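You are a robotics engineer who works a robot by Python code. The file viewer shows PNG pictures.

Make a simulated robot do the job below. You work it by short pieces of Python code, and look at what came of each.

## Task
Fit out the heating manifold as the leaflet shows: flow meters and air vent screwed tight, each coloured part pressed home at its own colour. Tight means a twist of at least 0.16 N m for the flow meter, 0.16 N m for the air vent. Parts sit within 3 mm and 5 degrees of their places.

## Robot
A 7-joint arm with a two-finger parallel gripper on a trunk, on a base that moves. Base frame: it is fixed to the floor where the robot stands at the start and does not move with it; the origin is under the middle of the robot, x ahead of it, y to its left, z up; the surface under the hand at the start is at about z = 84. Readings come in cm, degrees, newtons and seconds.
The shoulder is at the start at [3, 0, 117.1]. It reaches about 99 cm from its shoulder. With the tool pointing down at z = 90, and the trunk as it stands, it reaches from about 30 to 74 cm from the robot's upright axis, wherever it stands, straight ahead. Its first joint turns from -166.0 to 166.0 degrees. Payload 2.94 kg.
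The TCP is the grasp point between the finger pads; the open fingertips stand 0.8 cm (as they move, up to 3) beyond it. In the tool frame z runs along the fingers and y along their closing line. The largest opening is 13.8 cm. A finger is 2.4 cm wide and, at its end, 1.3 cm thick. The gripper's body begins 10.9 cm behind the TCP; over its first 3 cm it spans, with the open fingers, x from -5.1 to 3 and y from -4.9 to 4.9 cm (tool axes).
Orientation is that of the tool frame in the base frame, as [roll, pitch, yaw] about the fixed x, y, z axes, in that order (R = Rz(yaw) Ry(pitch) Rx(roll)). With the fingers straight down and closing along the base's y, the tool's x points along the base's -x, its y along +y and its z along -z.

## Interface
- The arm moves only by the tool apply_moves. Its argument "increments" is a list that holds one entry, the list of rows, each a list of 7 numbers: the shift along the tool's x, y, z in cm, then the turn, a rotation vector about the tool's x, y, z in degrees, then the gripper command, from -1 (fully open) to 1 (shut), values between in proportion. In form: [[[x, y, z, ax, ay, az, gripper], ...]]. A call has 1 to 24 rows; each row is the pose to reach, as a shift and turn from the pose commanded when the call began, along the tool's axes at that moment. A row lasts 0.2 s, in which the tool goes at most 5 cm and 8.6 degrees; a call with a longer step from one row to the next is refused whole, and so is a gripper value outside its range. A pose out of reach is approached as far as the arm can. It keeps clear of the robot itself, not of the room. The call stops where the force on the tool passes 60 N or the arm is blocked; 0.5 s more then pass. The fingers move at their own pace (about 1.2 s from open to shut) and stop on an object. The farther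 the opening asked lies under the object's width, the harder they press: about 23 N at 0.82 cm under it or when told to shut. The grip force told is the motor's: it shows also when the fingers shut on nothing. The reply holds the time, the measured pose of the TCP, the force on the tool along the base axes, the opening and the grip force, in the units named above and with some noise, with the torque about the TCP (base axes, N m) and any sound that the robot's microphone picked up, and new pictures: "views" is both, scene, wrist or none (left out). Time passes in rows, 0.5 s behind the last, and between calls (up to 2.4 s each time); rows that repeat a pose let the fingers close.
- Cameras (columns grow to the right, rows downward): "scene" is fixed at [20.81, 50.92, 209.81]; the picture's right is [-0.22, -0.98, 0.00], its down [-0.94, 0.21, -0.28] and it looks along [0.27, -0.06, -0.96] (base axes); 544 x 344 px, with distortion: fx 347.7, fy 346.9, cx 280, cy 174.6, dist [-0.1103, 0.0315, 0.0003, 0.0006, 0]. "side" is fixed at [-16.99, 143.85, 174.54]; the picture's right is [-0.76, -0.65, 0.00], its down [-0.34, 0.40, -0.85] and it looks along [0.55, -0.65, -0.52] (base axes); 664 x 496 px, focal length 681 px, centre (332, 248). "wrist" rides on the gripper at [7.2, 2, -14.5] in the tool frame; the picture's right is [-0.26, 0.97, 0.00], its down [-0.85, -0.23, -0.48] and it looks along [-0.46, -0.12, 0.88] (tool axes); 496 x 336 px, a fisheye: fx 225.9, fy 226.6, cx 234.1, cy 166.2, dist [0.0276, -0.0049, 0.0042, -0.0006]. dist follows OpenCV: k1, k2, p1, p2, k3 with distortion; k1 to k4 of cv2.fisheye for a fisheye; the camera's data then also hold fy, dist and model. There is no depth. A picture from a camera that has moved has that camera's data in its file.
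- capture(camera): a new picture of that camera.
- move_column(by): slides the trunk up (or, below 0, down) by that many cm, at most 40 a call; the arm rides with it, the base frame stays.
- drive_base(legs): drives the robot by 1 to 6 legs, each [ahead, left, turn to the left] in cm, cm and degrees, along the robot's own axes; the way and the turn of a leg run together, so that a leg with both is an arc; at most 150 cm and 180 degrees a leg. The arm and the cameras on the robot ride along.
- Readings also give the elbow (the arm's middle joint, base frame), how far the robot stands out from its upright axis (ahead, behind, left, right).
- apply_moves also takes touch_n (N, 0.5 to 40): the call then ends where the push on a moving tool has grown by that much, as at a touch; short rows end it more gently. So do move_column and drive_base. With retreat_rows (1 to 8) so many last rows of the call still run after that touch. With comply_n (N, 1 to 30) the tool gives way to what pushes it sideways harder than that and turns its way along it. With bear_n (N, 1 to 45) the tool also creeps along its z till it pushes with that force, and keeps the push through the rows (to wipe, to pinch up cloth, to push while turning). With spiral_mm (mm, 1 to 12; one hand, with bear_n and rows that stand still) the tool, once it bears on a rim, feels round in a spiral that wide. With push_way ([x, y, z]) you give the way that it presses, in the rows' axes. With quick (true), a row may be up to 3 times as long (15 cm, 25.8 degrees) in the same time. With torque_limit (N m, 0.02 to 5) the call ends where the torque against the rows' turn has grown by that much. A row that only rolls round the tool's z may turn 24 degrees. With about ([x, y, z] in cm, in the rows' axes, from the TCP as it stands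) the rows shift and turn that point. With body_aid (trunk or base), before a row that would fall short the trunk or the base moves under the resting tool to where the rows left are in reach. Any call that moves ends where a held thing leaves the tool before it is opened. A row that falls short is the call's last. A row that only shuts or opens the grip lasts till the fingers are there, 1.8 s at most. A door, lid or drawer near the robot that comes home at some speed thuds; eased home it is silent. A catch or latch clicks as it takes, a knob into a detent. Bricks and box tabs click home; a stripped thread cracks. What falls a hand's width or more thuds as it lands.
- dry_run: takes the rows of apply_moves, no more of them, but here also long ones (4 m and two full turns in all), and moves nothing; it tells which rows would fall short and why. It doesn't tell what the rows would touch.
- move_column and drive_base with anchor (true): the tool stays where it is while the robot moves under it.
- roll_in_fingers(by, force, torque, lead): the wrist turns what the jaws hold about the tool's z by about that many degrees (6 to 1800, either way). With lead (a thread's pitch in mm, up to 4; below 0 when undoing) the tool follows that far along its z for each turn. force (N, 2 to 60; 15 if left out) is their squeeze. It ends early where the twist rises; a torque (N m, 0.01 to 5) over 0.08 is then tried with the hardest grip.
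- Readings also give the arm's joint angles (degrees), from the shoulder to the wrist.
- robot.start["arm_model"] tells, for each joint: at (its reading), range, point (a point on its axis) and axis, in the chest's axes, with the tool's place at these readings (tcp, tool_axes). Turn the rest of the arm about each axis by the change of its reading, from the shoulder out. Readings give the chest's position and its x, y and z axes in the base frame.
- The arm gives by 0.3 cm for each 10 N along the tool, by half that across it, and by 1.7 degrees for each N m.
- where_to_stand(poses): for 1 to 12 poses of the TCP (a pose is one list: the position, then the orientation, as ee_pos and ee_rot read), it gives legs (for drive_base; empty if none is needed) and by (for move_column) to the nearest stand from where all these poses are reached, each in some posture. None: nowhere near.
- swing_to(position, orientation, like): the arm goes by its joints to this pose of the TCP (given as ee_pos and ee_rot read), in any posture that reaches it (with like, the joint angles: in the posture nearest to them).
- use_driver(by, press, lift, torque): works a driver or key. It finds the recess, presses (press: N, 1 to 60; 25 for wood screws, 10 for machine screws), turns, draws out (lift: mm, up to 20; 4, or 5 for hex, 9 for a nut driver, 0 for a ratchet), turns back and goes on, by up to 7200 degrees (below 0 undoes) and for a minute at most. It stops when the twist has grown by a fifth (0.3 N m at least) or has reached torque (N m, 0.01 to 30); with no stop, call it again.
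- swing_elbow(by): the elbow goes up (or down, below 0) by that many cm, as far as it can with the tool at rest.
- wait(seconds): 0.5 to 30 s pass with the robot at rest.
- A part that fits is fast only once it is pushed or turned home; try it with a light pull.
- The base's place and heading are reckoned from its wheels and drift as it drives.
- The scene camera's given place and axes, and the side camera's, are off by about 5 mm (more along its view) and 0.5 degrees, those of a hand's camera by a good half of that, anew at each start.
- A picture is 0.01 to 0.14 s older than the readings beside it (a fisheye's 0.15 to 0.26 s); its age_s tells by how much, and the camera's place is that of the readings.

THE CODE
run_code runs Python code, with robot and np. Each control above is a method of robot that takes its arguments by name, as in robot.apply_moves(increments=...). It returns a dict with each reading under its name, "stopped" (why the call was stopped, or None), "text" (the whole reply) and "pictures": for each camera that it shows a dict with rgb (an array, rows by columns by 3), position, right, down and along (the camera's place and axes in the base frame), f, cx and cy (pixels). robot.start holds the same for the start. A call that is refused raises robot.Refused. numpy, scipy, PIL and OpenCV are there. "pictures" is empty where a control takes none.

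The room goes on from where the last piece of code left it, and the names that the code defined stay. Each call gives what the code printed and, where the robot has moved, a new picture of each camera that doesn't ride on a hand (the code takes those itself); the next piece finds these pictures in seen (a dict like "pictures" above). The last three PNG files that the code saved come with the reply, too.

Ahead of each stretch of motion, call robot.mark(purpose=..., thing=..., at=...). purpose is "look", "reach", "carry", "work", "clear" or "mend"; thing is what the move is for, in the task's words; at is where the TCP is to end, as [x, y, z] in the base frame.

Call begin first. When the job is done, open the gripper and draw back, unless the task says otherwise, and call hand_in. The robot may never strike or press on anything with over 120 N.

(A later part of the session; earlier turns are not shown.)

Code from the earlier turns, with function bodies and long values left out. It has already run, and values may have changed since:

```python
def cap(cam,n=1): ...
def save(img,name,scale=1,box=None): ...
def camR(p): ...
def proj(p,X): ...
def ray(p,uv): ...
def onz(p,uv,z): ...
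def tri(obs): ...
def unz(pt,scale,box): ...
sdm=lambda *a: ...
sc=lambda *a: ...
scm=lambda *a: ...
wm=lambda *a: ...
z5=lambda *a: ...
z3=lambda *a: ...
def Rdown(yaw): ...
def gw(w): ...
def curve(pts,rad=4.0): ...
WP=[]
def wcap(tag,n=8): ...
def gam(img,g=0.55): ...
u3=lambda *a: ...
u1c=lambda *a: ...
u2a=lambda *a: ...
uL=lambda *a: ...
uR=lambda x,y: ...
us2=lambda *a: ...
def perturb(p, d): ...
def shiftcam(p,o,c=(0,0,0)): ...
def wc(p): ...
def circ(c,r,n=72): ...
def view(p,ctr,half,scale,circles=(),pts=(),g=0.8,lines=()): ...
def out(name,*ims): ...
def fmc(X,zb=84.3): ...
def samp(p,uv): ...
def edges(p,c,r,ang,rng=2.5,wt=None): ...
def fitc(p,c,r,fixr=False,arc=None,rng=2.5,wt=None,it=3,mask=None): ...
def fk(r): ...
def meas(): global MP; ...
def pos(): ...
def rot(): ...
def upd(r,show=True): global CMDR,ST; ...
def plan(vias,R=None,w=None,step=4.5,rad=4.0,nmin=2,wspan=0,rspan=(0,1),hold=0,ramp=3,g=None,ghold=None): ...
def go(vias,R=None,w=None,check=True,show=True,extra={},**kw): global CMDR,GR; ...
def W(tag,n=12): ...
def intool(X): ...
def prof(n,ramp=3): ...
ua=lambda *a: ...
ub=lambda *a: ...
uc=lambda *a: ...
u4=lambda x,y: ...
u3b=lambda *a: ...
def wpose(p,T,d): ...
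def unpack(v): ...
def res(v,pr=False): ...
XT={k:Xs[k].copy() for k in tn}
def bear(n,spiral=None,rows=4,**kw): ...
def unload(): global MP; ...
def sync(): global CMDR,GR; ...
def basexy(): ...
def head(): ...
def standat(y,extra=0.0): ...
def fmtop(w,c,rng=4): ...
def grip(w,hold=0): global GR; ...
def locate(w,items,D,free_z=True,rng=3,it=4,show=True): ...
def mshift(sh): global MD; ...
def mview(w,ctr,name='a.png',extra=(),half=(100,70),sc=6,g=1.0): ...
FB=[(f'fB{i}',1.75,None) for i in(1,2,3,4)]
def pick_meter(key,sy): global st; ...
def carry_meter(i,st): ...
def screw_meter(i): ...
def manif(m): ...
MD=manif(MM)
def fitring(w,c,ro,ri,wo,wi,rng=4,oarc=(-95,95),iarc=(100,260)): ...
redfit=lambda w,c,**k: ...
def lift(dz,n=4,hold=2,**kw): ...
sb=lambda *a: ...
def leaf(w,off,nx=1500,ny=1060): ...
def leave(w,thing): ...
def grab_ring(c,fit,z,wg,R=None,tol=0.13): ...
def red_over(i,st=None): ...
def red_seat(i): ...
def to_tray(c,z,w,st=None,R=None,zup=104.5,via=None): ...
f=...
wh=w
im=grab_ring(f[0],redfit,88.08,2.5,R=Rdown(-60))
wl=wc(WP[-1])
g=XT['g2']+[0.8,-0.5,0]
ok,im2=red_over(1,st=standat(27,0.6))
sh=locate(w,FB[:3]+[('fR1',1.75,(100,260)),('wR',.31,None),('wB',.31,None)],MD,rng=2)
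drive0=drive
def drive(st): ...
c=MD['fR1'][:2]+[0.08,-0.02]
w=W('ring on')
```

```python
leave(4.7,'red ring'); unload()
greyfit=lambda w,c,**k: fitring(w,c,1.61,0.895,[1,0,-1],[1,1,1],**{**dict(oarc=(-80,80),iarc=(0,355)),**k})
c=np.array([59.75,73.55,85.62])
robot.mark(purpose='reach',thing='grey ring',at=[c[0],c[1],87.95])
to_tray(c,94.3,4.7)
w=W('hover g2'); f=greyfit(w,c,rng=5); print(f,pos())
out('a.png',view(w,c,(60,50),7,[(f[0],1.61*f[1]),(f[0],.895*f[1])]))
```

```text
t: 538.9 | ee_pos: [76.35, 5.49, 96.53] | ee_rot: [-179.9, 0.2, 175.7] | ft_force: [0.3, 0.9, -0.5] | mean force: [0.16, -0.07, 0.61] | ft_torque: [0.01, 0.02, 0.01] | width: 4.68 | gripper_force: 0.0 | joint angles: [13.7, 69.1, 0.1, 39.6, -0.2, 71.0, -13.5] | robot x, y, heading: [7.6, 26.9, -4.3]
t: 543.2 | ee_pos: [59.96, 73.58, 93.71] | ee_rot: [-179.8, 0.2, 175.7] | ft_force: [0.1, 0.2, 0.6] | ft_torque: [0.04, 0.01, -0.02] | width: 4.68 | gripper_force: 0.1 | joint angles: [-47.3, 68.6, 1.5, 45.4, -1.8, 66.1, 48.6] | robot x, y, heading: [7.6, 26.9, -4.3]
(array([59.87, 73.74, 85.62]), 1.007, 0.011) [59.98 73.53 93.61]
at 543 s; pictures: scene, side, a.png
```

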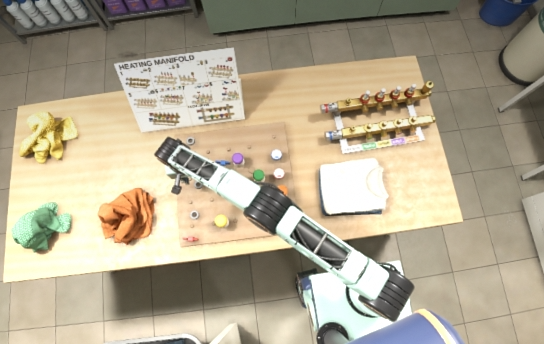

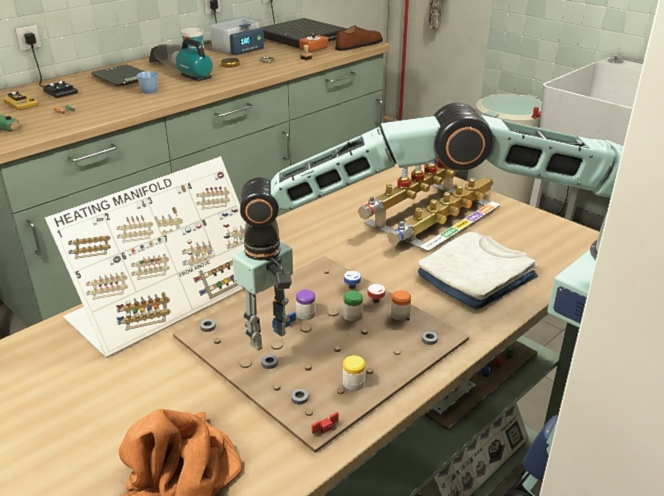

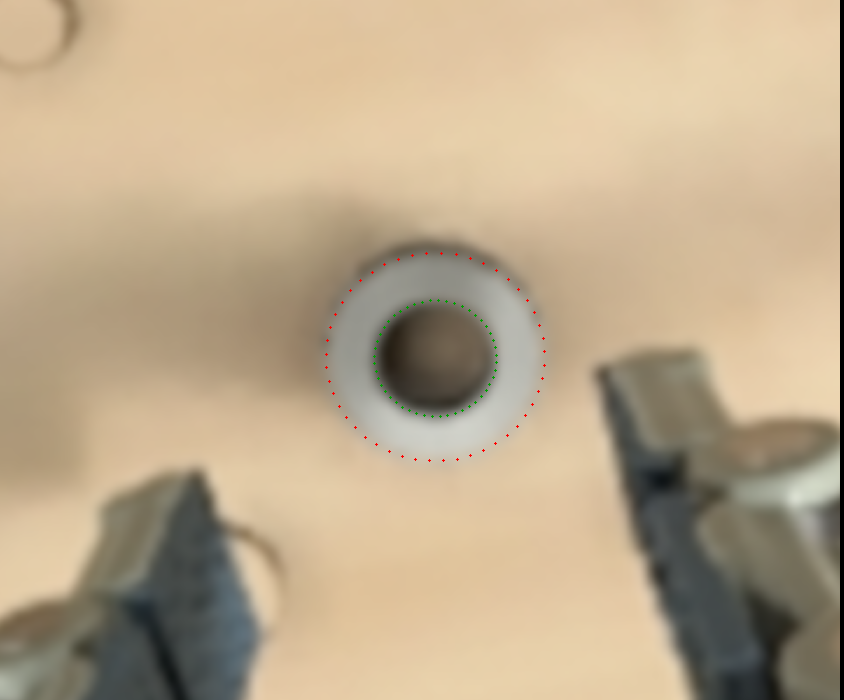

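```python
im=grab_ring(f[0]-[0,.1,0],greyfit,87.95,2.1)
w=W('grip g'); f=greyfit(w,[*pos()[:2],85.62]); ZG=pos()[2]-85.62; print(f,intool(f[0]))
def over_near(key,z,thing,zend,ztr=99.5):
    tg=MD[key]; p=pos()
    robot.mark(purpose='carry',thing=thing,at=[tg[0],tg[1],zend])
    go([[p[0],p[1],ztr-3],[p[0]+(tg[0]-p[0])*.2,p[1]-12,ztr+1],[tg[0],tg[1]+1,ztr+1],[tg[0],tg[1],z+1.5],[tg[0],tg[1],z]],R=Rdown(-4),rad=5,step=4.9)
over_near('sB4',97.8,'grey ring',92.9)
w=W('grey over B4'); f=greyfit(w,pos()-[0,0,ZG],oarc=(-50,50)); print(f,intool(f[0]))
sh=locate(w,FB[:3]+[('fB4',1.75,(100,260))],MD,rng=4); print(pos(),MD['sB4']+sh)
mview(w,MD['fB4']+[0,3,0],extra=[(MD['sB4']+sh,.7),(MD['sB3']+sh,.7),(f[0],1.61*f[1]),(f[0],.895*f[1])],half=(90,60),sc=7)
```

```text
t: 544.7 | ee_pos: [59.9, 73.82, 88.0] | ee_rot: [-179.8, 0.2, 175.7] | ft_force: [0.2, -0.2, 0.8] | ft_torque: [-0.04, 0.0, 0.04] | width: 4.68 | gripper_force: 0.0 | joint angles: [-47.5, 74.2, 1.4, 43.6, -1.8, 62.2, 48.8] | robot x, y, heading: [7.61, 26.9, -4.3]
(array([59.84, 73.82, 85.62]), 1.001, 0.009) [-0.    0.02  2.38]
t: 545.9 | ee_pos: [59.89, 73.82, 87.99] | ee_rot: [-179.8, 0.2, 175.7] | ft_force: [-0.8, 1.1, -0.3] | mean force: [-0.17, -0.11, -0.28] | ft_torque: [-0.02, 0.01, 0.01] | width: 3.08 | gripper_force: 21.2 | joint angles: [-47.5, 74.2, 1.4, 43.6, -1.8, 62.2, 48.8] | robot x, y, heading: [7.61, 26.9, -4.3]
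(array([59.9 , 73.79, 85.62]), 1.005, 0.009) [-0.07 -0.01  2.37]
t: 550.9 | ee_pos: [64.87, -12.09, 98.05] | ee_rot: [-179.8, 0.2, 175.7] | ft_force: [0.2, 0.5, 0.5] | ft_torque: [-0.01, 0.01, 0.0] | width: 3.08 | gripper_force: 21.7 | joint angles: [30.9, 61.5, -1.0, 52.4, 0.9, 65.8, -31.6] | robot x, y, heading: [7.6, 26.9, -4.3]
(array([ 64.85, -12.3 ,  95.6 ]), 1.062, 0.036) [-0.   -0.19  2.37]
shift [-0.04 -0.03  0.15] dr 0.028 n 166 med 0.029
[ 64.85 -12.11  97.97] [ 65.18 -12.    92.2 ]
at 551 s; pictures: scene, side, a.png
```

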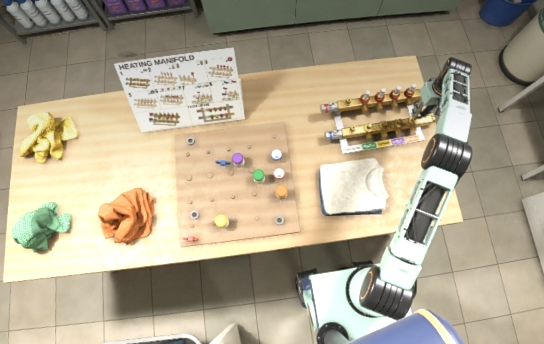

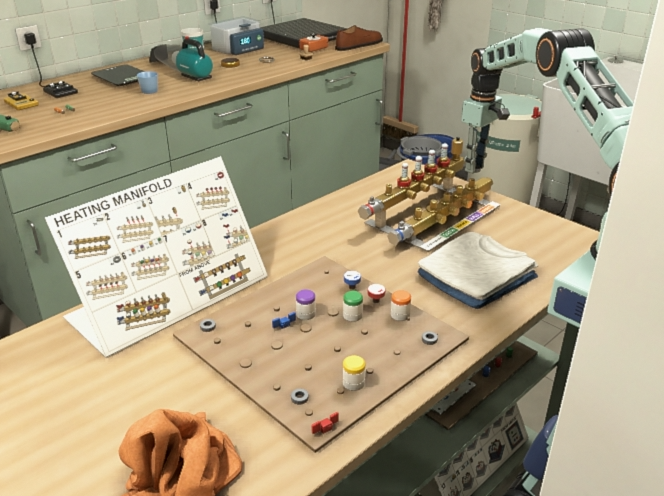

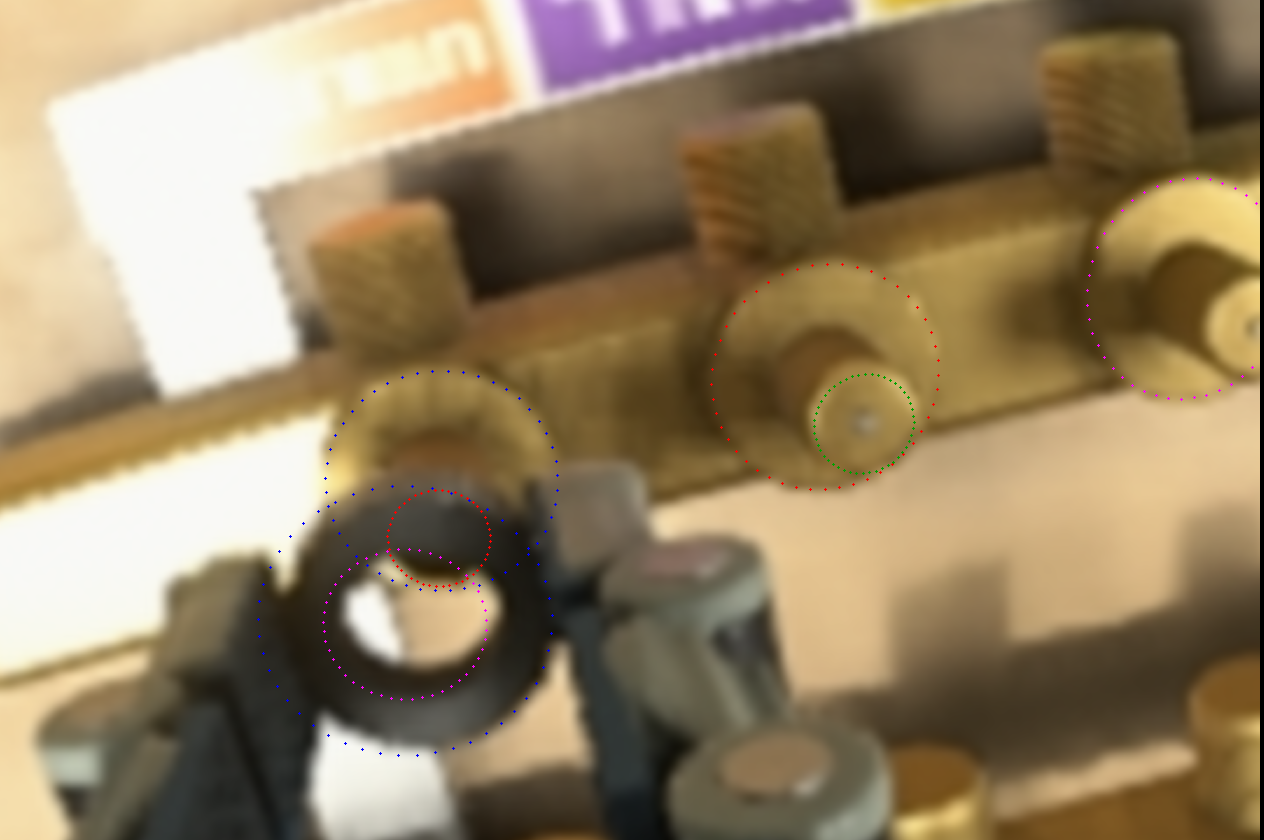

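```python
def seat_grey(i,off,first=None):
    if first is not None: mshift(first)
    tg=MD[f'sB{i}']-Rdown(-4).apply([off[0],0,0])
    go([[*tg[:2],97.0],[*tg[:2],95.9]],R=Rdown(-4),step=0.8,rad=0.5,nmin=5)
    w=W('grey above'); it=[(f'fB{j}',1.75,None) for j in range(1,i)]+[(f'fB{i}',1.75,(120,240))]+([('wB',.31,None)] if i<3 else [])
    sh=locate(w,it,MD,rng=2.5); mshift(sh); tg=MD[f'sB{i}']-Rdown(-4).apply([off[0],0,0]); print(pos(),tg)
    im=view(w,MD[f'fB{i}'],(50,45),7,[(MD[f'fB{i}'],1.75),(MD[f'sB{i}']+[0,0,sh[2]],.72),(pos()-[0,0,ZG],1.61)],g=.7)
    if np.hypot(*sh[:2])>0.4: return False,[im]
    r=go([[*tg[:2],95.7],[*tg[:2],92.5]],R=Rdown(-4),step=0.4,rad=0.15,extra=dict(touch_n=7)); print(pos())
    w=W('grey on'); im2=view(w,MD[f'fB{i}'],(50,45),7,[(MD[f'fB{i}'],1.75),(MD[f'sB{i}'],.72),(pos()-[0,0,ZG],1.61)],g=.7)
    return pos()[2]<93.2,[im,im2]
ok,ims=seat_grey(4,[-0.06,0],sh); print(ok); out('a.png',*ims)
```

```text
t: 552.1 | ee_pos: [65.1, -12.02, 95.88] | ee_rot: [-179.8, 0.2, 175.7] | ft_force: [-0.7, -0.7, 0.7] | ft_torque: [0.01, -0.01, 0.0] | width: 3.08 | gripper_force: 21.7 | joint angles: [30.6, 63.4, -1.0, 52.0, 0.9, 64.3, -31.4] | robot x, y, heading: [7.61, 26.9, -4.3]
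shift [ 0.05  0.08 -0.02] dr 0.04 n 161 med 0.03
[ 65.15 -11.97  95.85] [ 65.17 -11.92  92.04]
t: 554.9 | ee_pos: [65.14, -11.81, 93.12] | ee_rot: [-179.8, 0.3, 175.7] | ft_force: [-0.6, 0.0, 3.2] | ft_torque: [-0.01, -0.02, 0.0] | width: 3.08 | gripper_force: 21.3 | joint angles: [30.6, 66.0, -0.9, 51.8, 1.0, 61.9, -31.4] | robot x, y, heading: [7.61, 26.9, -4.3] | stopped in row 11: the force on the tool changed by as much as was asked; the commanded pose now lies on the row's line, as far along as the tool got
[ 65.17 -11.89  93.13]
True
at 555 s; pictures: scene, side, a.png
```

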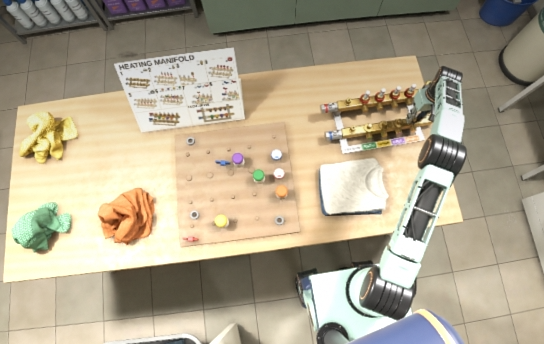

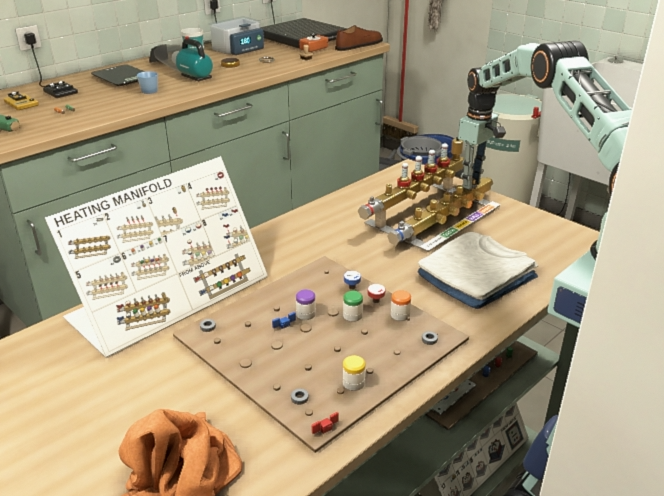

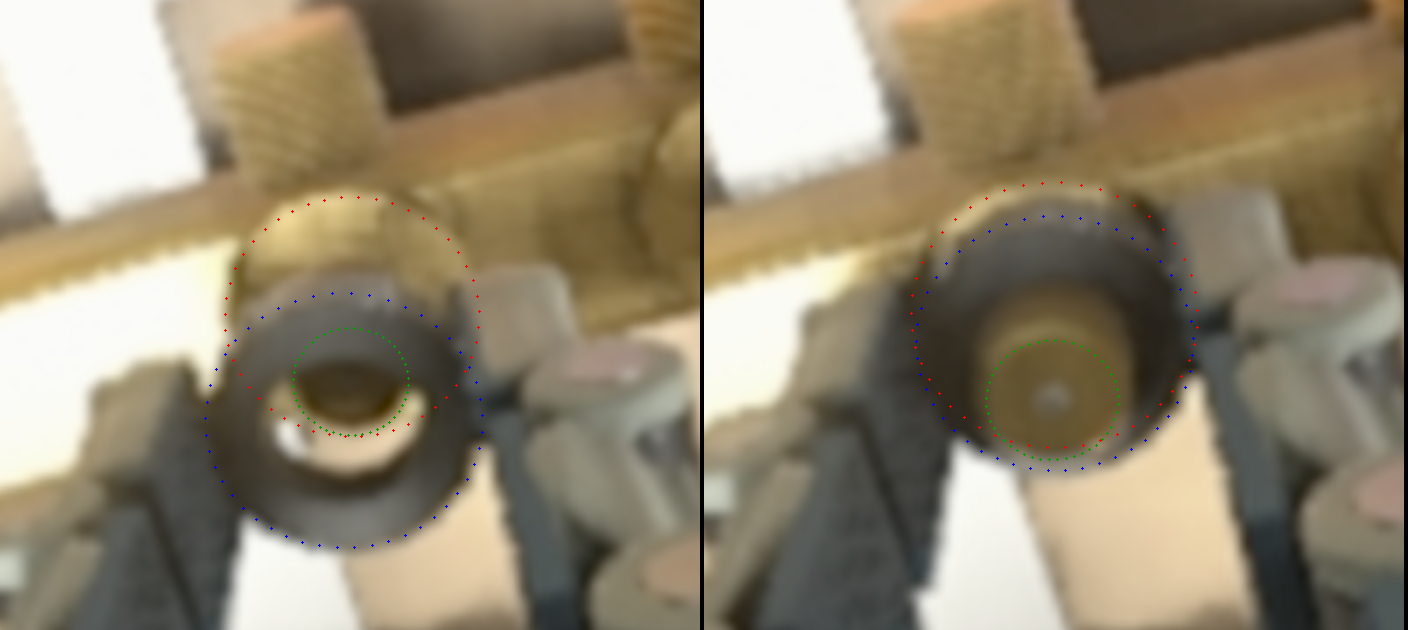

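```python
robot.mark(purpose='work',thing='grey ring',at=[*pos()[:2],93.0])
r=bear(20,rows=7); print(pos())
r=lift(20*0.055+0.25,n=4); print(pos())
```

```text
t: 556.5 | ee_pos: [65.18, -11.89, 92.95] | ee_rot: [-179.7, 0.7, 175.6] | ft_force: [-0.4, 1.7, 21.3] | mean force: [-0.11, 0.54, 15.78] | ft_torque: [0.12, 0.09, 0.0] | width: 3.01 | gripper_force: 20.8 | joint angles: [30.7, 66.5, -0.8, 51.4, 1.0, 61.7, -31.4] | robot x, y, heading: [7.6, 26.9, -4.3]
[ 65.18 -11.93  92.91]
t: 557.7 | ee_pos: [65.07, -11.83, 93.17] | ee_rot: [-179.9, 0.2, 175.8] | ft_force: [0.4, 0.2, 0.0] | mean force: [0.23, 0.25, -0.24] | ft_torque: [0.02, 0.03, 0.02] | width: 2.96 | gripper_force: 19.2 | joint angles: [30.6, 65.7, -0.9, 52.2, 0.9, 61.9, -31.4] | robot x, y, heading: [7.6, 26.9, -4.3]
[ 65.15 -11.87  93.14]
at 558 s; pictures: scene, side
```

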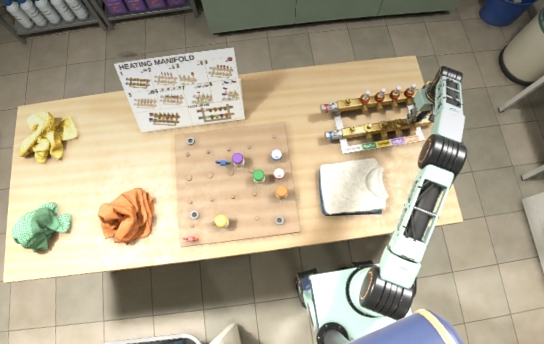

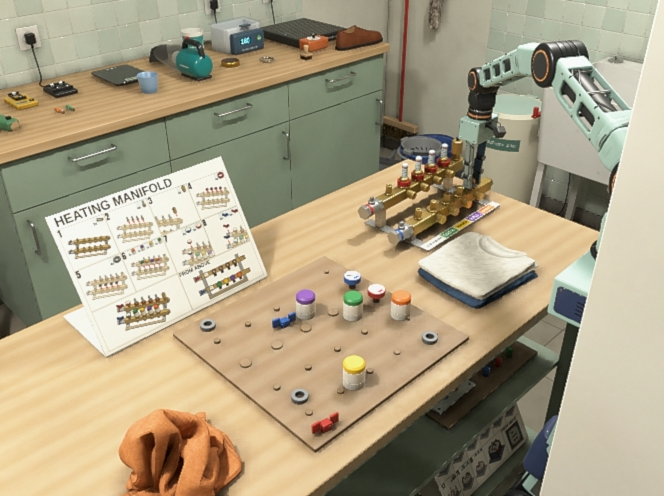

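```python
r=lift(0.3,n=1); print(pos())
w=W('grey pulled'); out('a.png',view(w,MD['fB4'],(50,45),7,[(MD['fB4'],1.75),(MD['sB4'],.72),(pos()-[0,0,ZG],1.61)],g=.7))
```

```text
t: 558.4 | ee_pos: [65.24, -11.95, 93.45] | ee_rot: [-179.9, 0.2, 175.8] | ft_force: [0.2, -0.9, -0.2] | mean force: [0.07, 0.18, 0.08] | ft_torque: [-0.01, -0.03, -0.01] | width: 2.96 | gripper_force: 19.3 | joint angles: [30.6, 65.4, -0.9, 52.2, 0.9, 62.1, -31.4] | robot x, y, heading: [7.61, 26.9, -4.3]
[ 65.18 -11.95  93.46]
at 558 s; pictures: scene, side, a.png
```

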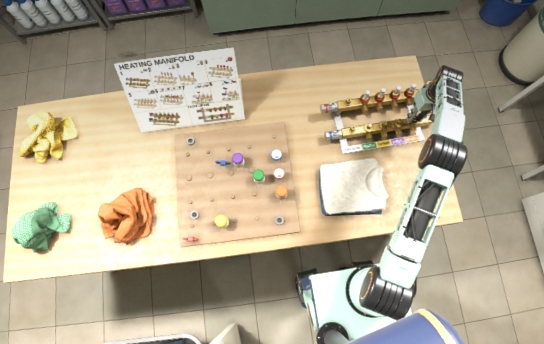

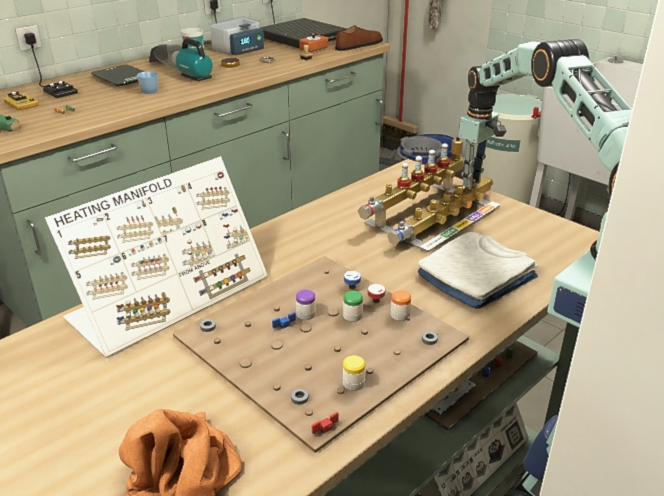

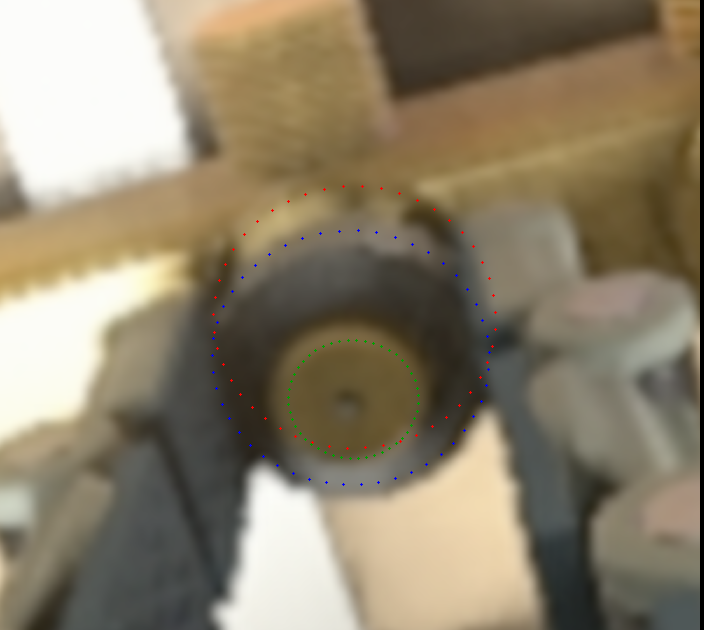

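```python
p=pos(); go([[p[0],p[1],92.8]],R=Rdown(-4),nmin=3)
def fetch_grey(key,off,st=None,R=None):
    global ZG
    leave(4.7,'grey ring'); unload(); c=np.r_[XT[key][:2]+off,85.62]; p=pos()
    robot.mark(purpose='reach',thing='grey ring',at=[c[0],c[1],87.95])
    to_tray(c,95.0,4.7,st=st,R=R,zup=98.5,via=[p[0]-3,p[1]+14,99.5])
    w=W('hover '+key); f=greyfit(w,c,rng=7); print(f,pos())
    im=view(w,c,(50,45),6,[(f[0],1.61*f[1]),(f[0],.895*f[1])])
    if abs(f[1]-1)>0.04 or f[2]>0.02: out('a.png',im); return None
    im2=grab_ring(f[0],greyfit,87.95,2.1,R=R)
    w=W('grip g'); f=greyfit(w,[*pos()[:2],85.62]); ZG=pos()[2]-85.62; o=intool(f[0]); print(f,o)
    out('a.png',im,view(w,f[0],(50,45),6,[(f[0],1.61*f[1]),(f[0],.895*f[1])])); return o
og=fetch_grey('g3',np.array([0.9,-0.35]))
```

```text
t: 559.1 | ee_pos: [65.11, -12.02, 92.95] | ee_rot: [-179.9, 0.3, 175.8] | ft_force: [-0.1, 0.3, 2.2] | ft_torque: [0.07, 0.0, 0.02] | width: 2.96 | gripper_force: 18.6 | joint angles: [30.7, 66.0, -0.9, 52.1, 1.0, 61.6, -31.4] | robot x, y, heading: [7.6, 26.9, -4.3]
t: 559.9 | ee_pos: [65.08, -11.81, 92.77] | ee_rot: [-179.9, 0.3, 175.8] | ft_force: [0.5, 0.0, -0.5] | mean force: [-0.38, 0.31, 1.32] | ft_torque: [-0.01, -0.04, 0.02] | width: 4.74 | gripper_force: 0.0 | joint angles: [30.7, 66.0, -0.9, 52.3, 1.0, 61.4, -31.4] | robot x, y, heading: [7.61, 26.9, -4.3]
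t: 564.7 | ee_pos: [49.21, 77.05, 94.93] | ee_rot: [-179.6, 0.3, 175.7] | ft_force: [-0.2, -0.3, -0.4] | ft_torque: [0.0, -0.05, 0.01] | width: 4.74 | gripper_force: 0.0 | joint angles: [-56.2, 57.9, 1.2, 65.0, -1.6, 57.2, 57.8] | robot x, y, heading: [7.6, 26.9, -4.3]
(array([48.7 , 77.24, 85.62]), 1.01, 0.01) [49.2  77.   94.89]
t: 566.4 | ee_pos: [48.74, 77.38, 88.1] | ee_rot: [-179.7, 0.3, 175.7] | ft_force: [-0.5, 0.1, 0.2] | ft_torque: [0.03, 0.02, -0.02] | width: 4.74 | gripper_force: 0.1 | joint angles: [-56.8, 64.5, 1.0, 64.4, -1.6, 51.1, 58.3] | robot x, y, heading: [7.61, 26.9, -4.3]
(array([48.71, 77.11, 85.62]), 1.037, 0.016) [-0.05 -0.21  2.36]
t: 567.2 | ee_pos: [48.73, 77.38, 88.07] | ee_rot: [-179.9, 0.3, 175.7] | ft_force: [-0.1, 0.4, 0.3] | mean force: [-0.07, -0.09, 0.21] | ft_torque: [0.02, 0.01, 0.02] | width: 3.11 | gripper_force: 20.5 | joint angles: [-56.8, 64.6, 1.0, 64.1, -1.6, 51.3, 58.3] | robot x, y, heading: [7.61, 26.9, -4.3]
(array([48.88, 77.37, 85.62]), 1.018, 0.009) [-0.13 -0.02  2.42]
at 567 s; pictures: scene, side, a.png
```

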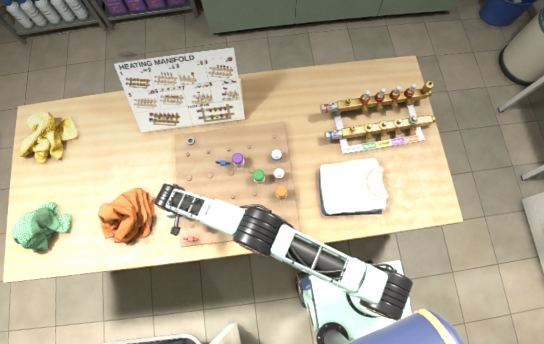

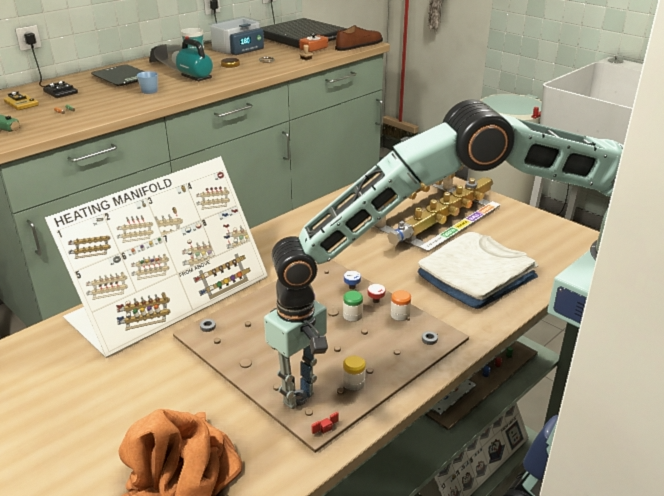

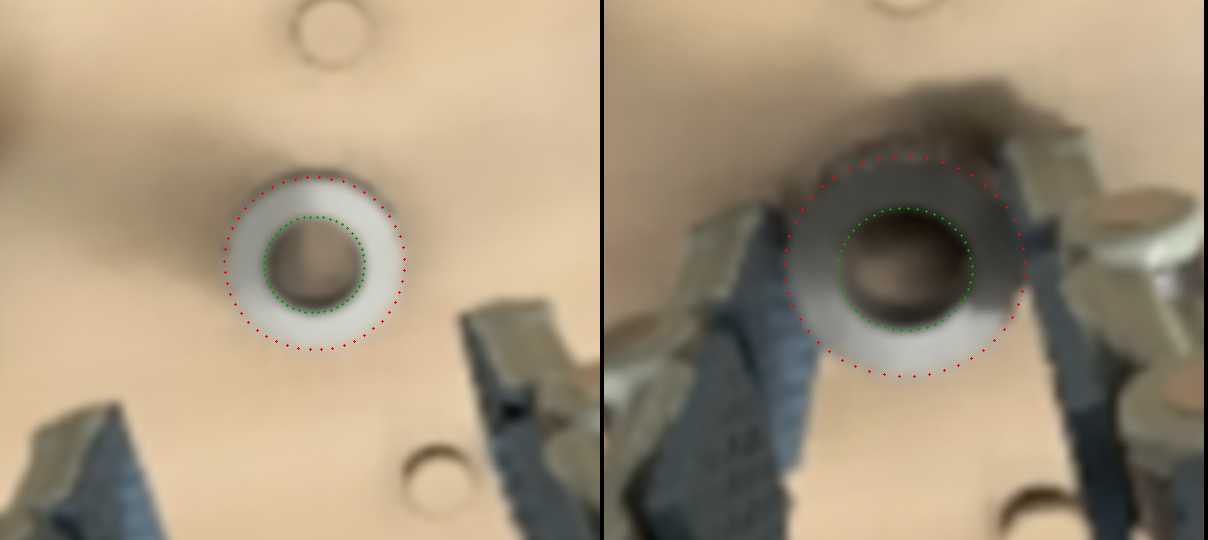

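```python
def place_grey(i,ox):
    o=Rdown(-4).apply([ox,0,0]); tg=MD[f'sB{i}']-o; p=pos()
    robot.mark(purpose='carry',thing='grey ring',at=[tg[0],tg[1],93.0])
    go([[p[0],p[1],96.5],[p[0]+(tg[0]-p[0])*.2,p[1]-12,100.5],[tg[0],tg[1],100.5],[tg[0],tg[1],96.2]],R=Rdown(-4),rad=3,step=4.9,ramp=4)
    w=W('grey above'); it=[(f'fB{j}',1.75,None) for j in range(1,i)]+[(f'fB{i}',1.75,(120,240))]+([('wB',.31,None)] if i<3 else [])
    sh=locate(w,it,MD,rng=4); mshift(sh); tg=MD[f'sB{i}']-o; print(pos(),tg)
    im=view(w,MD[f'fB{i}'],(70,45),6,[(MD[f'fB{i}']+[0,0,sh[2]],1.75),(MD[f'sB{i}']+[0,0,sh[2]],.72),(pos()-[0,0,ZG],1.61)]+[(MD[f'fB{j}']+[0,0,sh[2]],1.75) for j in range(1,i)],g=.7)
    if np.hypot(*sh[:2])>0.5 or abs(sh[2])>.5: return False,[im]
    r=go([[*tg[:2],95.8],[*tg[:2],92.5]],R=Rdown(-4),step=0.45,rad=0.2,extra=dict(touch_n=7)); print(pos())
    w=W('grey on'); im2=view(w,MD[f'fB{i}'],(50,45),6,[(MD[f'fB{i}'],1.75),(MD[f'sB{i}'],.72),(pos()-[0,0,ZG],1.61)],g=.7)
    return pos()[2]<93.3,[im,im2]
ok,ims=place_grey(3,-0.06); print(ok); out('a.png',*ims)
```

```text
Traceback (most recent call last):
  File "code71", line 13, in <module>
    ok,ims=place_grey(3,-0.06); print(ok); out('a.png',*ims)
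           ~~~~~~~~~~^^^^^^^^^
  File "code71", line 5, in place_grey
    go([[p[0],p[1],96.5],[p[0]+(tg[0]-p[0])*.2,p[1]-12,100.5],[tg[0],tg[1],100.5],[tg[0],tg[1],96.2]],R=Rdown(-4),rad=3,step=4.9,ramp=4)
    ~~^^^^^^^^^^^^^^^^^^^^^^^^^^^^^^^^^^^^^^^^^^^^^^^^^^^^^^^^^^^^^^^^^^^^^^^^^^^^^^^^^^^^^^^^^^^^^^^^^^^^^^^^^^^^^^^^^^^^^^^^^^^^^^^^^^
  File "code16", line 43, in go
    rows,g1,R1=plan(vias,R,w,**kw)
               ~~~~^^^^^^^^^^^^^^^
  File "code16", line 31, in plan
    else: raise ValueError('too long')
          ^^^^^^^^^^^^^^^^^^^^^^^^^^^^
ValueError: too long
at 567 s; pictures: none, as the robot has not moved
```

```python
plan0=plan
def plan(vias,R=None,w=None,ramp=3,**kw):
    for rp in (ramp,3,2.5,2,1.5):
        if rp>ramp: continue
        try: return plan0(vias,R,w,ramp=rp,**kw)
        except ValueError: pass
    raise ValueError('too long')
ok,ims=place_grey(3,-0.06); print(ok); out('a.png',*ims)
```

```text
t: 572.2 | ee_pos: [64.94, -6.15, 96.35] | ee_rot: [-179.8, 0.3, 175.7] | ft_force: [0.1, -0.1, 0.2] | ft_torque: [0.0, -0.02, -0.02] | width: 3.11 | gripper_force: 20.6 | joint angles: [25.7, 56.5, -2.1, 65.3, 2.1, 57.9, -27.9] | robot x, y, heading: [7.6, 26.9, -4.3]
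shift [-0.03 -0.13  0.13] dr 0.052 n 111 med 0.021
[64.98 -6.15 96.37] [65.41 -6.05 92.04]
t: 575.1 | ee_pos: [65.5, -6.12, 92.93] | ee_rot: [-179.8, 0.3, 175.7] | ft_force: [-0.1, 0.2, 1.9] | ft_torque: [0.01, -0.03, -0.03] | width: 3.08 | gripper_force: 20.6 | joint angles: [25.5, 60.2, -2.0, 63.9, 2.1, 55.5, -27.6] | robot x, y, heading: [7.61, 26.9, -4.3] | stopped in row 12: the force on the tool changed by as much as was asked; the commanded pose now lies on the row's line, as far along as the tool got
[65.52 -6.09 92.96]
True
at 575 s; pictures: scene, side, a.png
```

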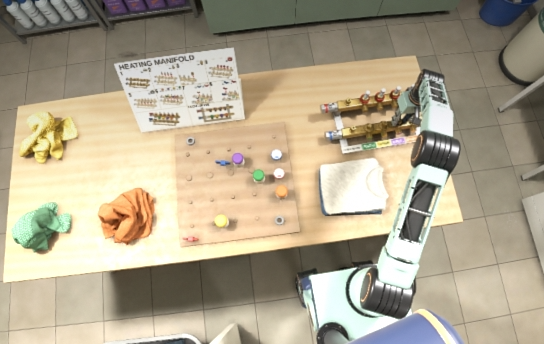

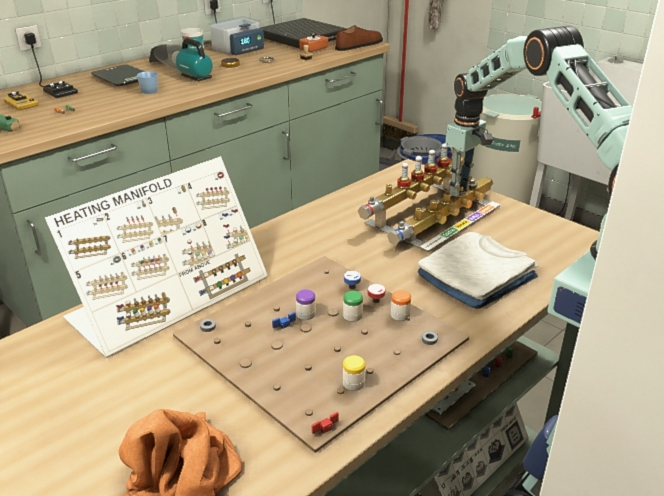

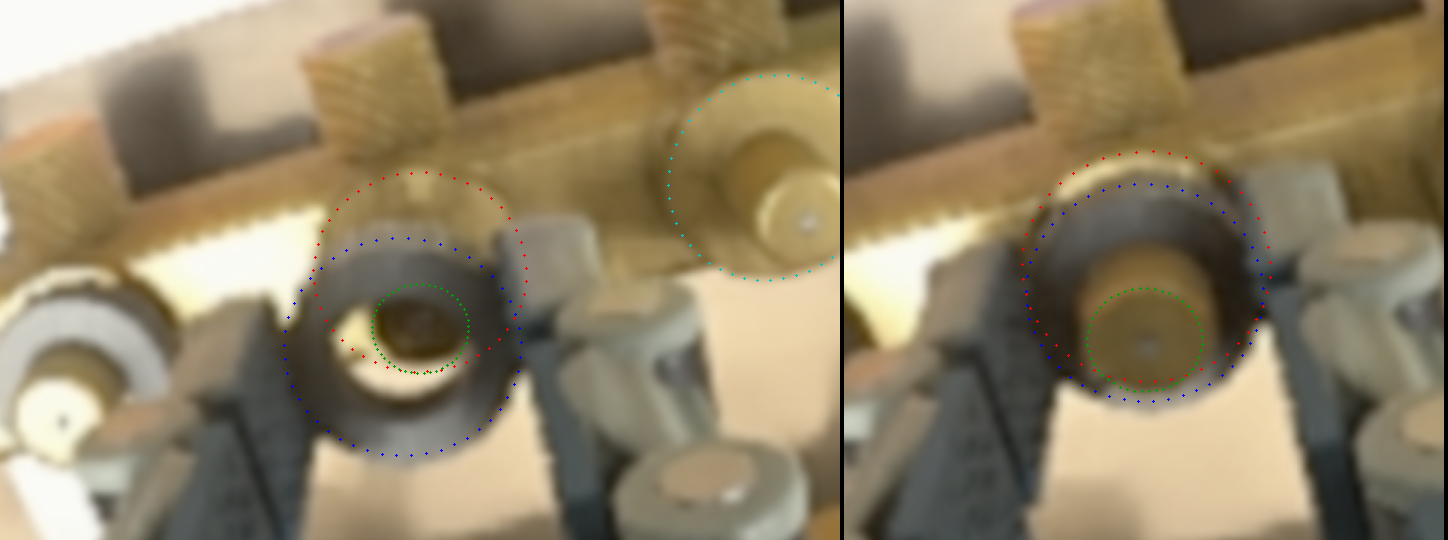

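```python
CMDR=rot()
og=fetch_grey('g4',np.array([0.65,-0.1]),R=Rdown(67))
```

```text
t: 575.9 | ee_pos: [65.47, -6.09, 92.88] | ee_rot: [-179.8, 0.3, 175.7] | ft_force: [0.7, 0.0, -1.0] | mean force: [-0.01, -0.53, 0.82] | ft_torque: [0.0, 0.02, -0.01] | width: 4.75 | gripper_force: 0.1 | joint angles: [25.5, 60.2, -2.0, 64.1, 2.1, 55.4, -27.6] | robot x, y, heading: [7.61, 26.9, -4.3]
t: 579.6 | ee_pos: [40.01, 47.16, 95.25] | ee_rot: [179.7, 0.1, -113.1] | ft_force: [0.6, 0.9, 0.6] | ft_torque: [-0.01, -0.01, 0.0] | width: 4.75 | gripper_force: 0.1 | joint angles: [-24.4, 26.3, 16.4, 130.7, -16.8, 24.9, -16.7] | robot x, y, heading: [7.61, 26.9, -4.3]
(array([39.93, 47.18, 85.62]), 1.015, 0.0) [39.97 47.22 95.31]
t: 581.5 | ee_pos: [39.8, 47.14, 87.95] | ee_rot: [179.7, 0.1, -113.0] | ft_force: [-0.2, -0.5, 0.8] | ft_torque: [-0.01, -0.03, -0.05] | width: 4.75 | gripper_force: 0.0 | joint angles: [-31.0, 37.9, 8.8, 129.6, -21.9, 13.9, -11.8] | robot x, y, heading: [7.6, 26.9, -4.3]
(array([39.81, 47.16, 85.62]), 1.023, 0.009) [-0.01  0.05  2.33]
t: 582.3 | ee_pos: [39.81, 47.15, 87.95] | ee_rot: [179.7, 0.1, -113.1] | ft_force: [0.4, -0.3, 1.3] | mean force: [-0.02, -0.18, 0.08] | ft_torque: [0.0, 0.01, 0.01] | width: 3.18 | gripper_force: 22.0 | joint angles: [-31.1, 37.8, 8.7, 129.6, -21.9, 13.9, -11.8] | robot x, y, heading: [7.61, 26.9, -4.3]
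(array([39.9 , 47.17, 85.62]), 1.033, 0.01) [-0.04 -0.01  2.34]
at 582 s; pictures: scene, side, a.png
```

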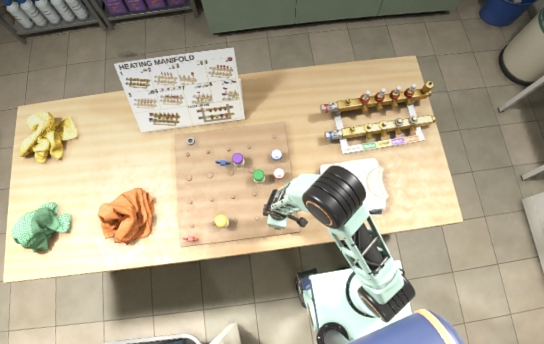

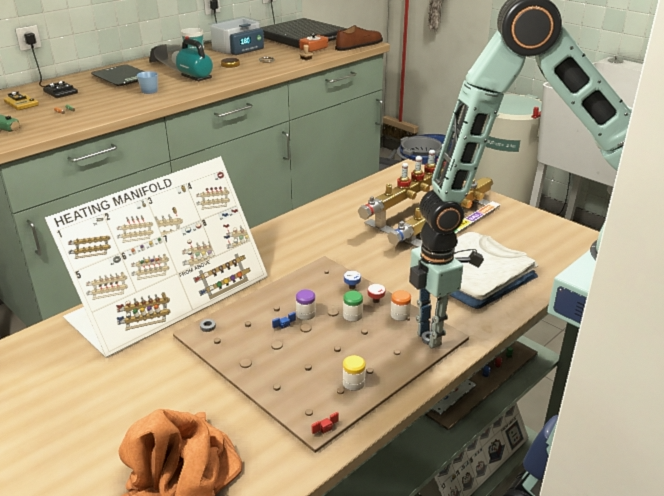

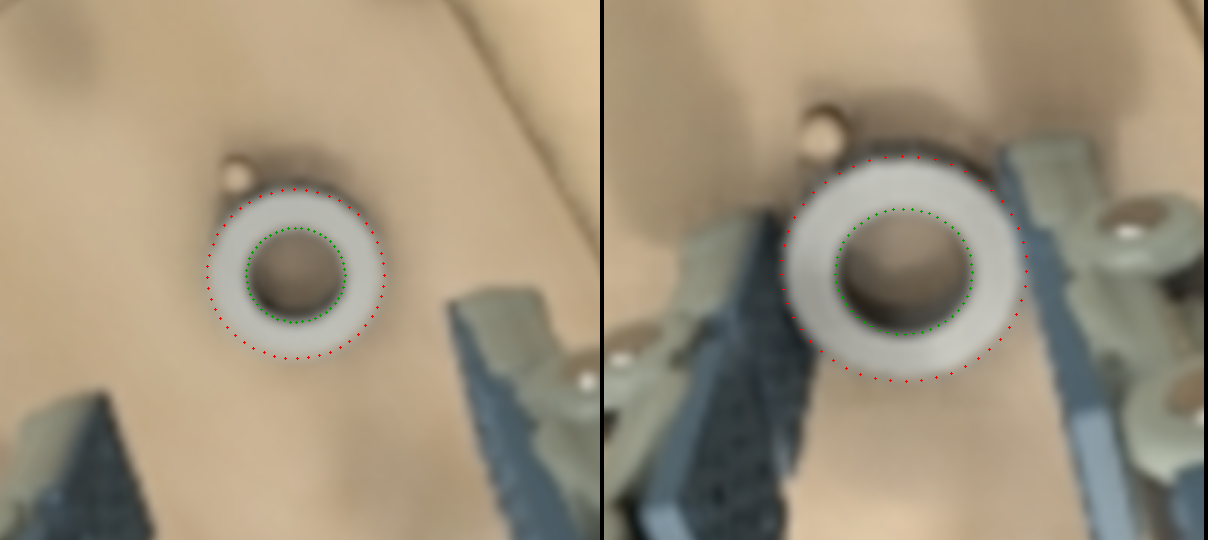

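```python
ZG=2.15
ok,ims=place_grey(2,0.02); print(ok); out('a.png',*ims)
```

```text
t: 586.1 | ee_pos: [65.88, -0.16, 95.95] | ee_rot: [179.7, -0.3, 176.1] | ft_force: [0.7, -0.2, -0.3] | ft_torque: [-0.05, -0.02, 0.0] | width: 3.18 | gripper_force: 21.3 | joint angles: [20.4, 53.6, -2.3, 71.8, 2.5, 55.0, -23.5] | robot x, y, heading: [7.61, 26.9, -4.3]
shift [ 0.2  -0.   -0.31] dr 0.021 n 115 med 0.028
[65.8  -0.08 95.93] [65.96 -0.06 92.04]
t: 588.9 | ee_pos: [65.86, 0.03, 92.95] | ee_rot: [179.6, -0.2, 176.3] | ft_force: [0.4, 0.2, -0.5] | ft_torque: [-0.06, 0.02, -0.02] | width: 3.18 | gripper_force: 22.2 | joint angles: [20.3, 56.5, -2.2, 71.5, 2.6, 52.3, -23.5] | robot x, y, heading: [7.61, 26.9, -4.3] | stopped in row 11: the force on the tool changed by as much as was asked; the commanded pose now lies on the row's line, as far along as the tool got
[65.85 -0.   92.95]
True
at 589 s; pictures: scene, side, a.png
```

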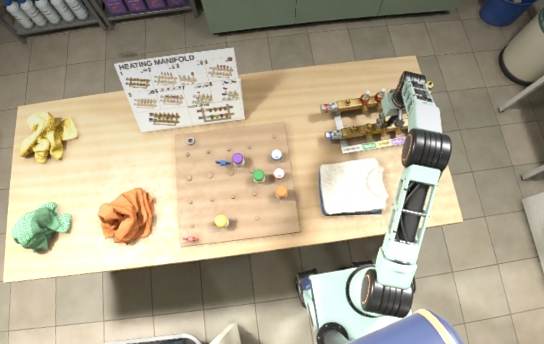

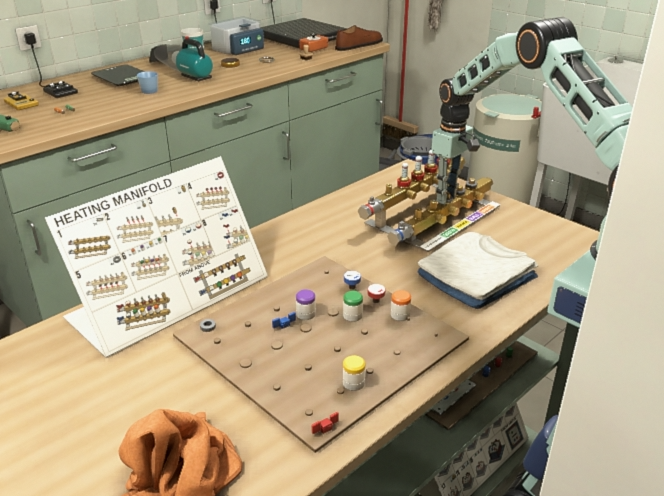

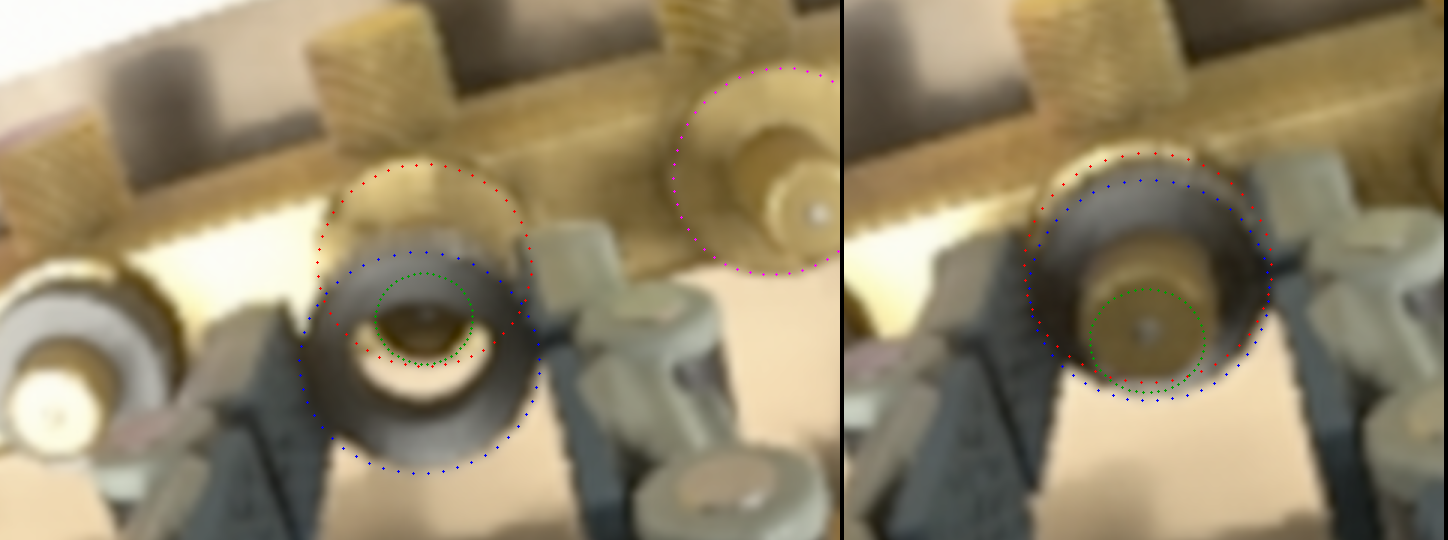

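```python
og=fetch_grey('g1',np.array([0.8,-0.5]),st=standat(51.8,0.6))
```

```text
t: 589.5 | ee_pos: [65.71, -0.02, 92.94] | ee_rot: [179.6, -0.2, 176.3] | ft_force: [-0.9, 0.3, 0.1] | mean force: [-0.03, 0.23, 0.32] | ft_torque: [0.0, 0.02, -0.02] | width: 4.72 | gripper_force: 0.1 | joint angles: [20.4, 56.6, -2.2, 71.5, 2.6, 52.3, -23.6] | robot x, y, heading: [7.61, 26.9, -4.3]
t: 592.9 | ee_pos: [75.8, 49.16, 94.94] | ee_rot: [179.8, -0.3, 176.2] | ft_force: [0.6, -0.2, -1.1] | ft_torque: [-0.02, -0.01, 0.0] | width: 4.72 | gripper_force: 0.0 | joint angles: [-23.4, 70.7, -1.2, 38.9, 1.5, 70.6, 22.1] | robot x, y, heading: [7.6, 26.9, -4.3]
t: 595.7 | ee_pos: [77.72, 73.8, 95.11] | ee_rot: [179.7, -0.2, 176.2] | ft_force: [1.1, 0.1, -0.5] | ft_torque: [0.0, -0.01, -0.01] | width: 4.72 | gripper_force: 0.1 | joint angles: [-23.4, 70.7, -1.2, 38.8, 1.6, 70.6, 22.1] | robot x, y, heading: [9.15, 51.75, -4.2]
[ 9.45 51.47]
(array([77.99, 73.81, 85.62]), 1.012, 0.0) [77.81 73.82 95.05]
t: 598.0 | ee_pos: [77.9, 73.83, 88.02] | ee_rot: [179.7, -0.2, 176.2] | ft_force: [-0.1, -0.7, 1.2] | ft_torque: [-0.04, 0.0, 0.01] | width: 4.72 | gripper_force: 0.3 | joint angles: [-23.3, 78.4, -1.1, 35.0, 1.6, 66.7, 22.0] | robot x, y, heading: [9.15, 51.78, -4.2]
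(array([78.06, 73.86, 85.62]), 1.0, 0.009) [-0.05 -0.02  2.36]
t: 598.8 | ee_pos: [77.9, 73.79, 88.0] | ee_rot: [179.8, -0.1, 176.2] | ft_force: [-0.1, -0.3, 2.3] | mean force: [-0.1, -0.87, 1.92] | ft_torque: [-0.07, -0.03, -0.01] | width: 3.21 | gripper_force: 22.9 | joint angles: [-23.3, 78.3, -1.2, 35.1, 1.5, 66.5, 22.1] | robot x, y, heading: [9.15, 51.77, -4.2]
(array([78.01, 73.72, 85.62]), 1.003, 0.017) [-0.02 -0.02  2.36]
at 599 s; pictures: scene, side, a.png
```

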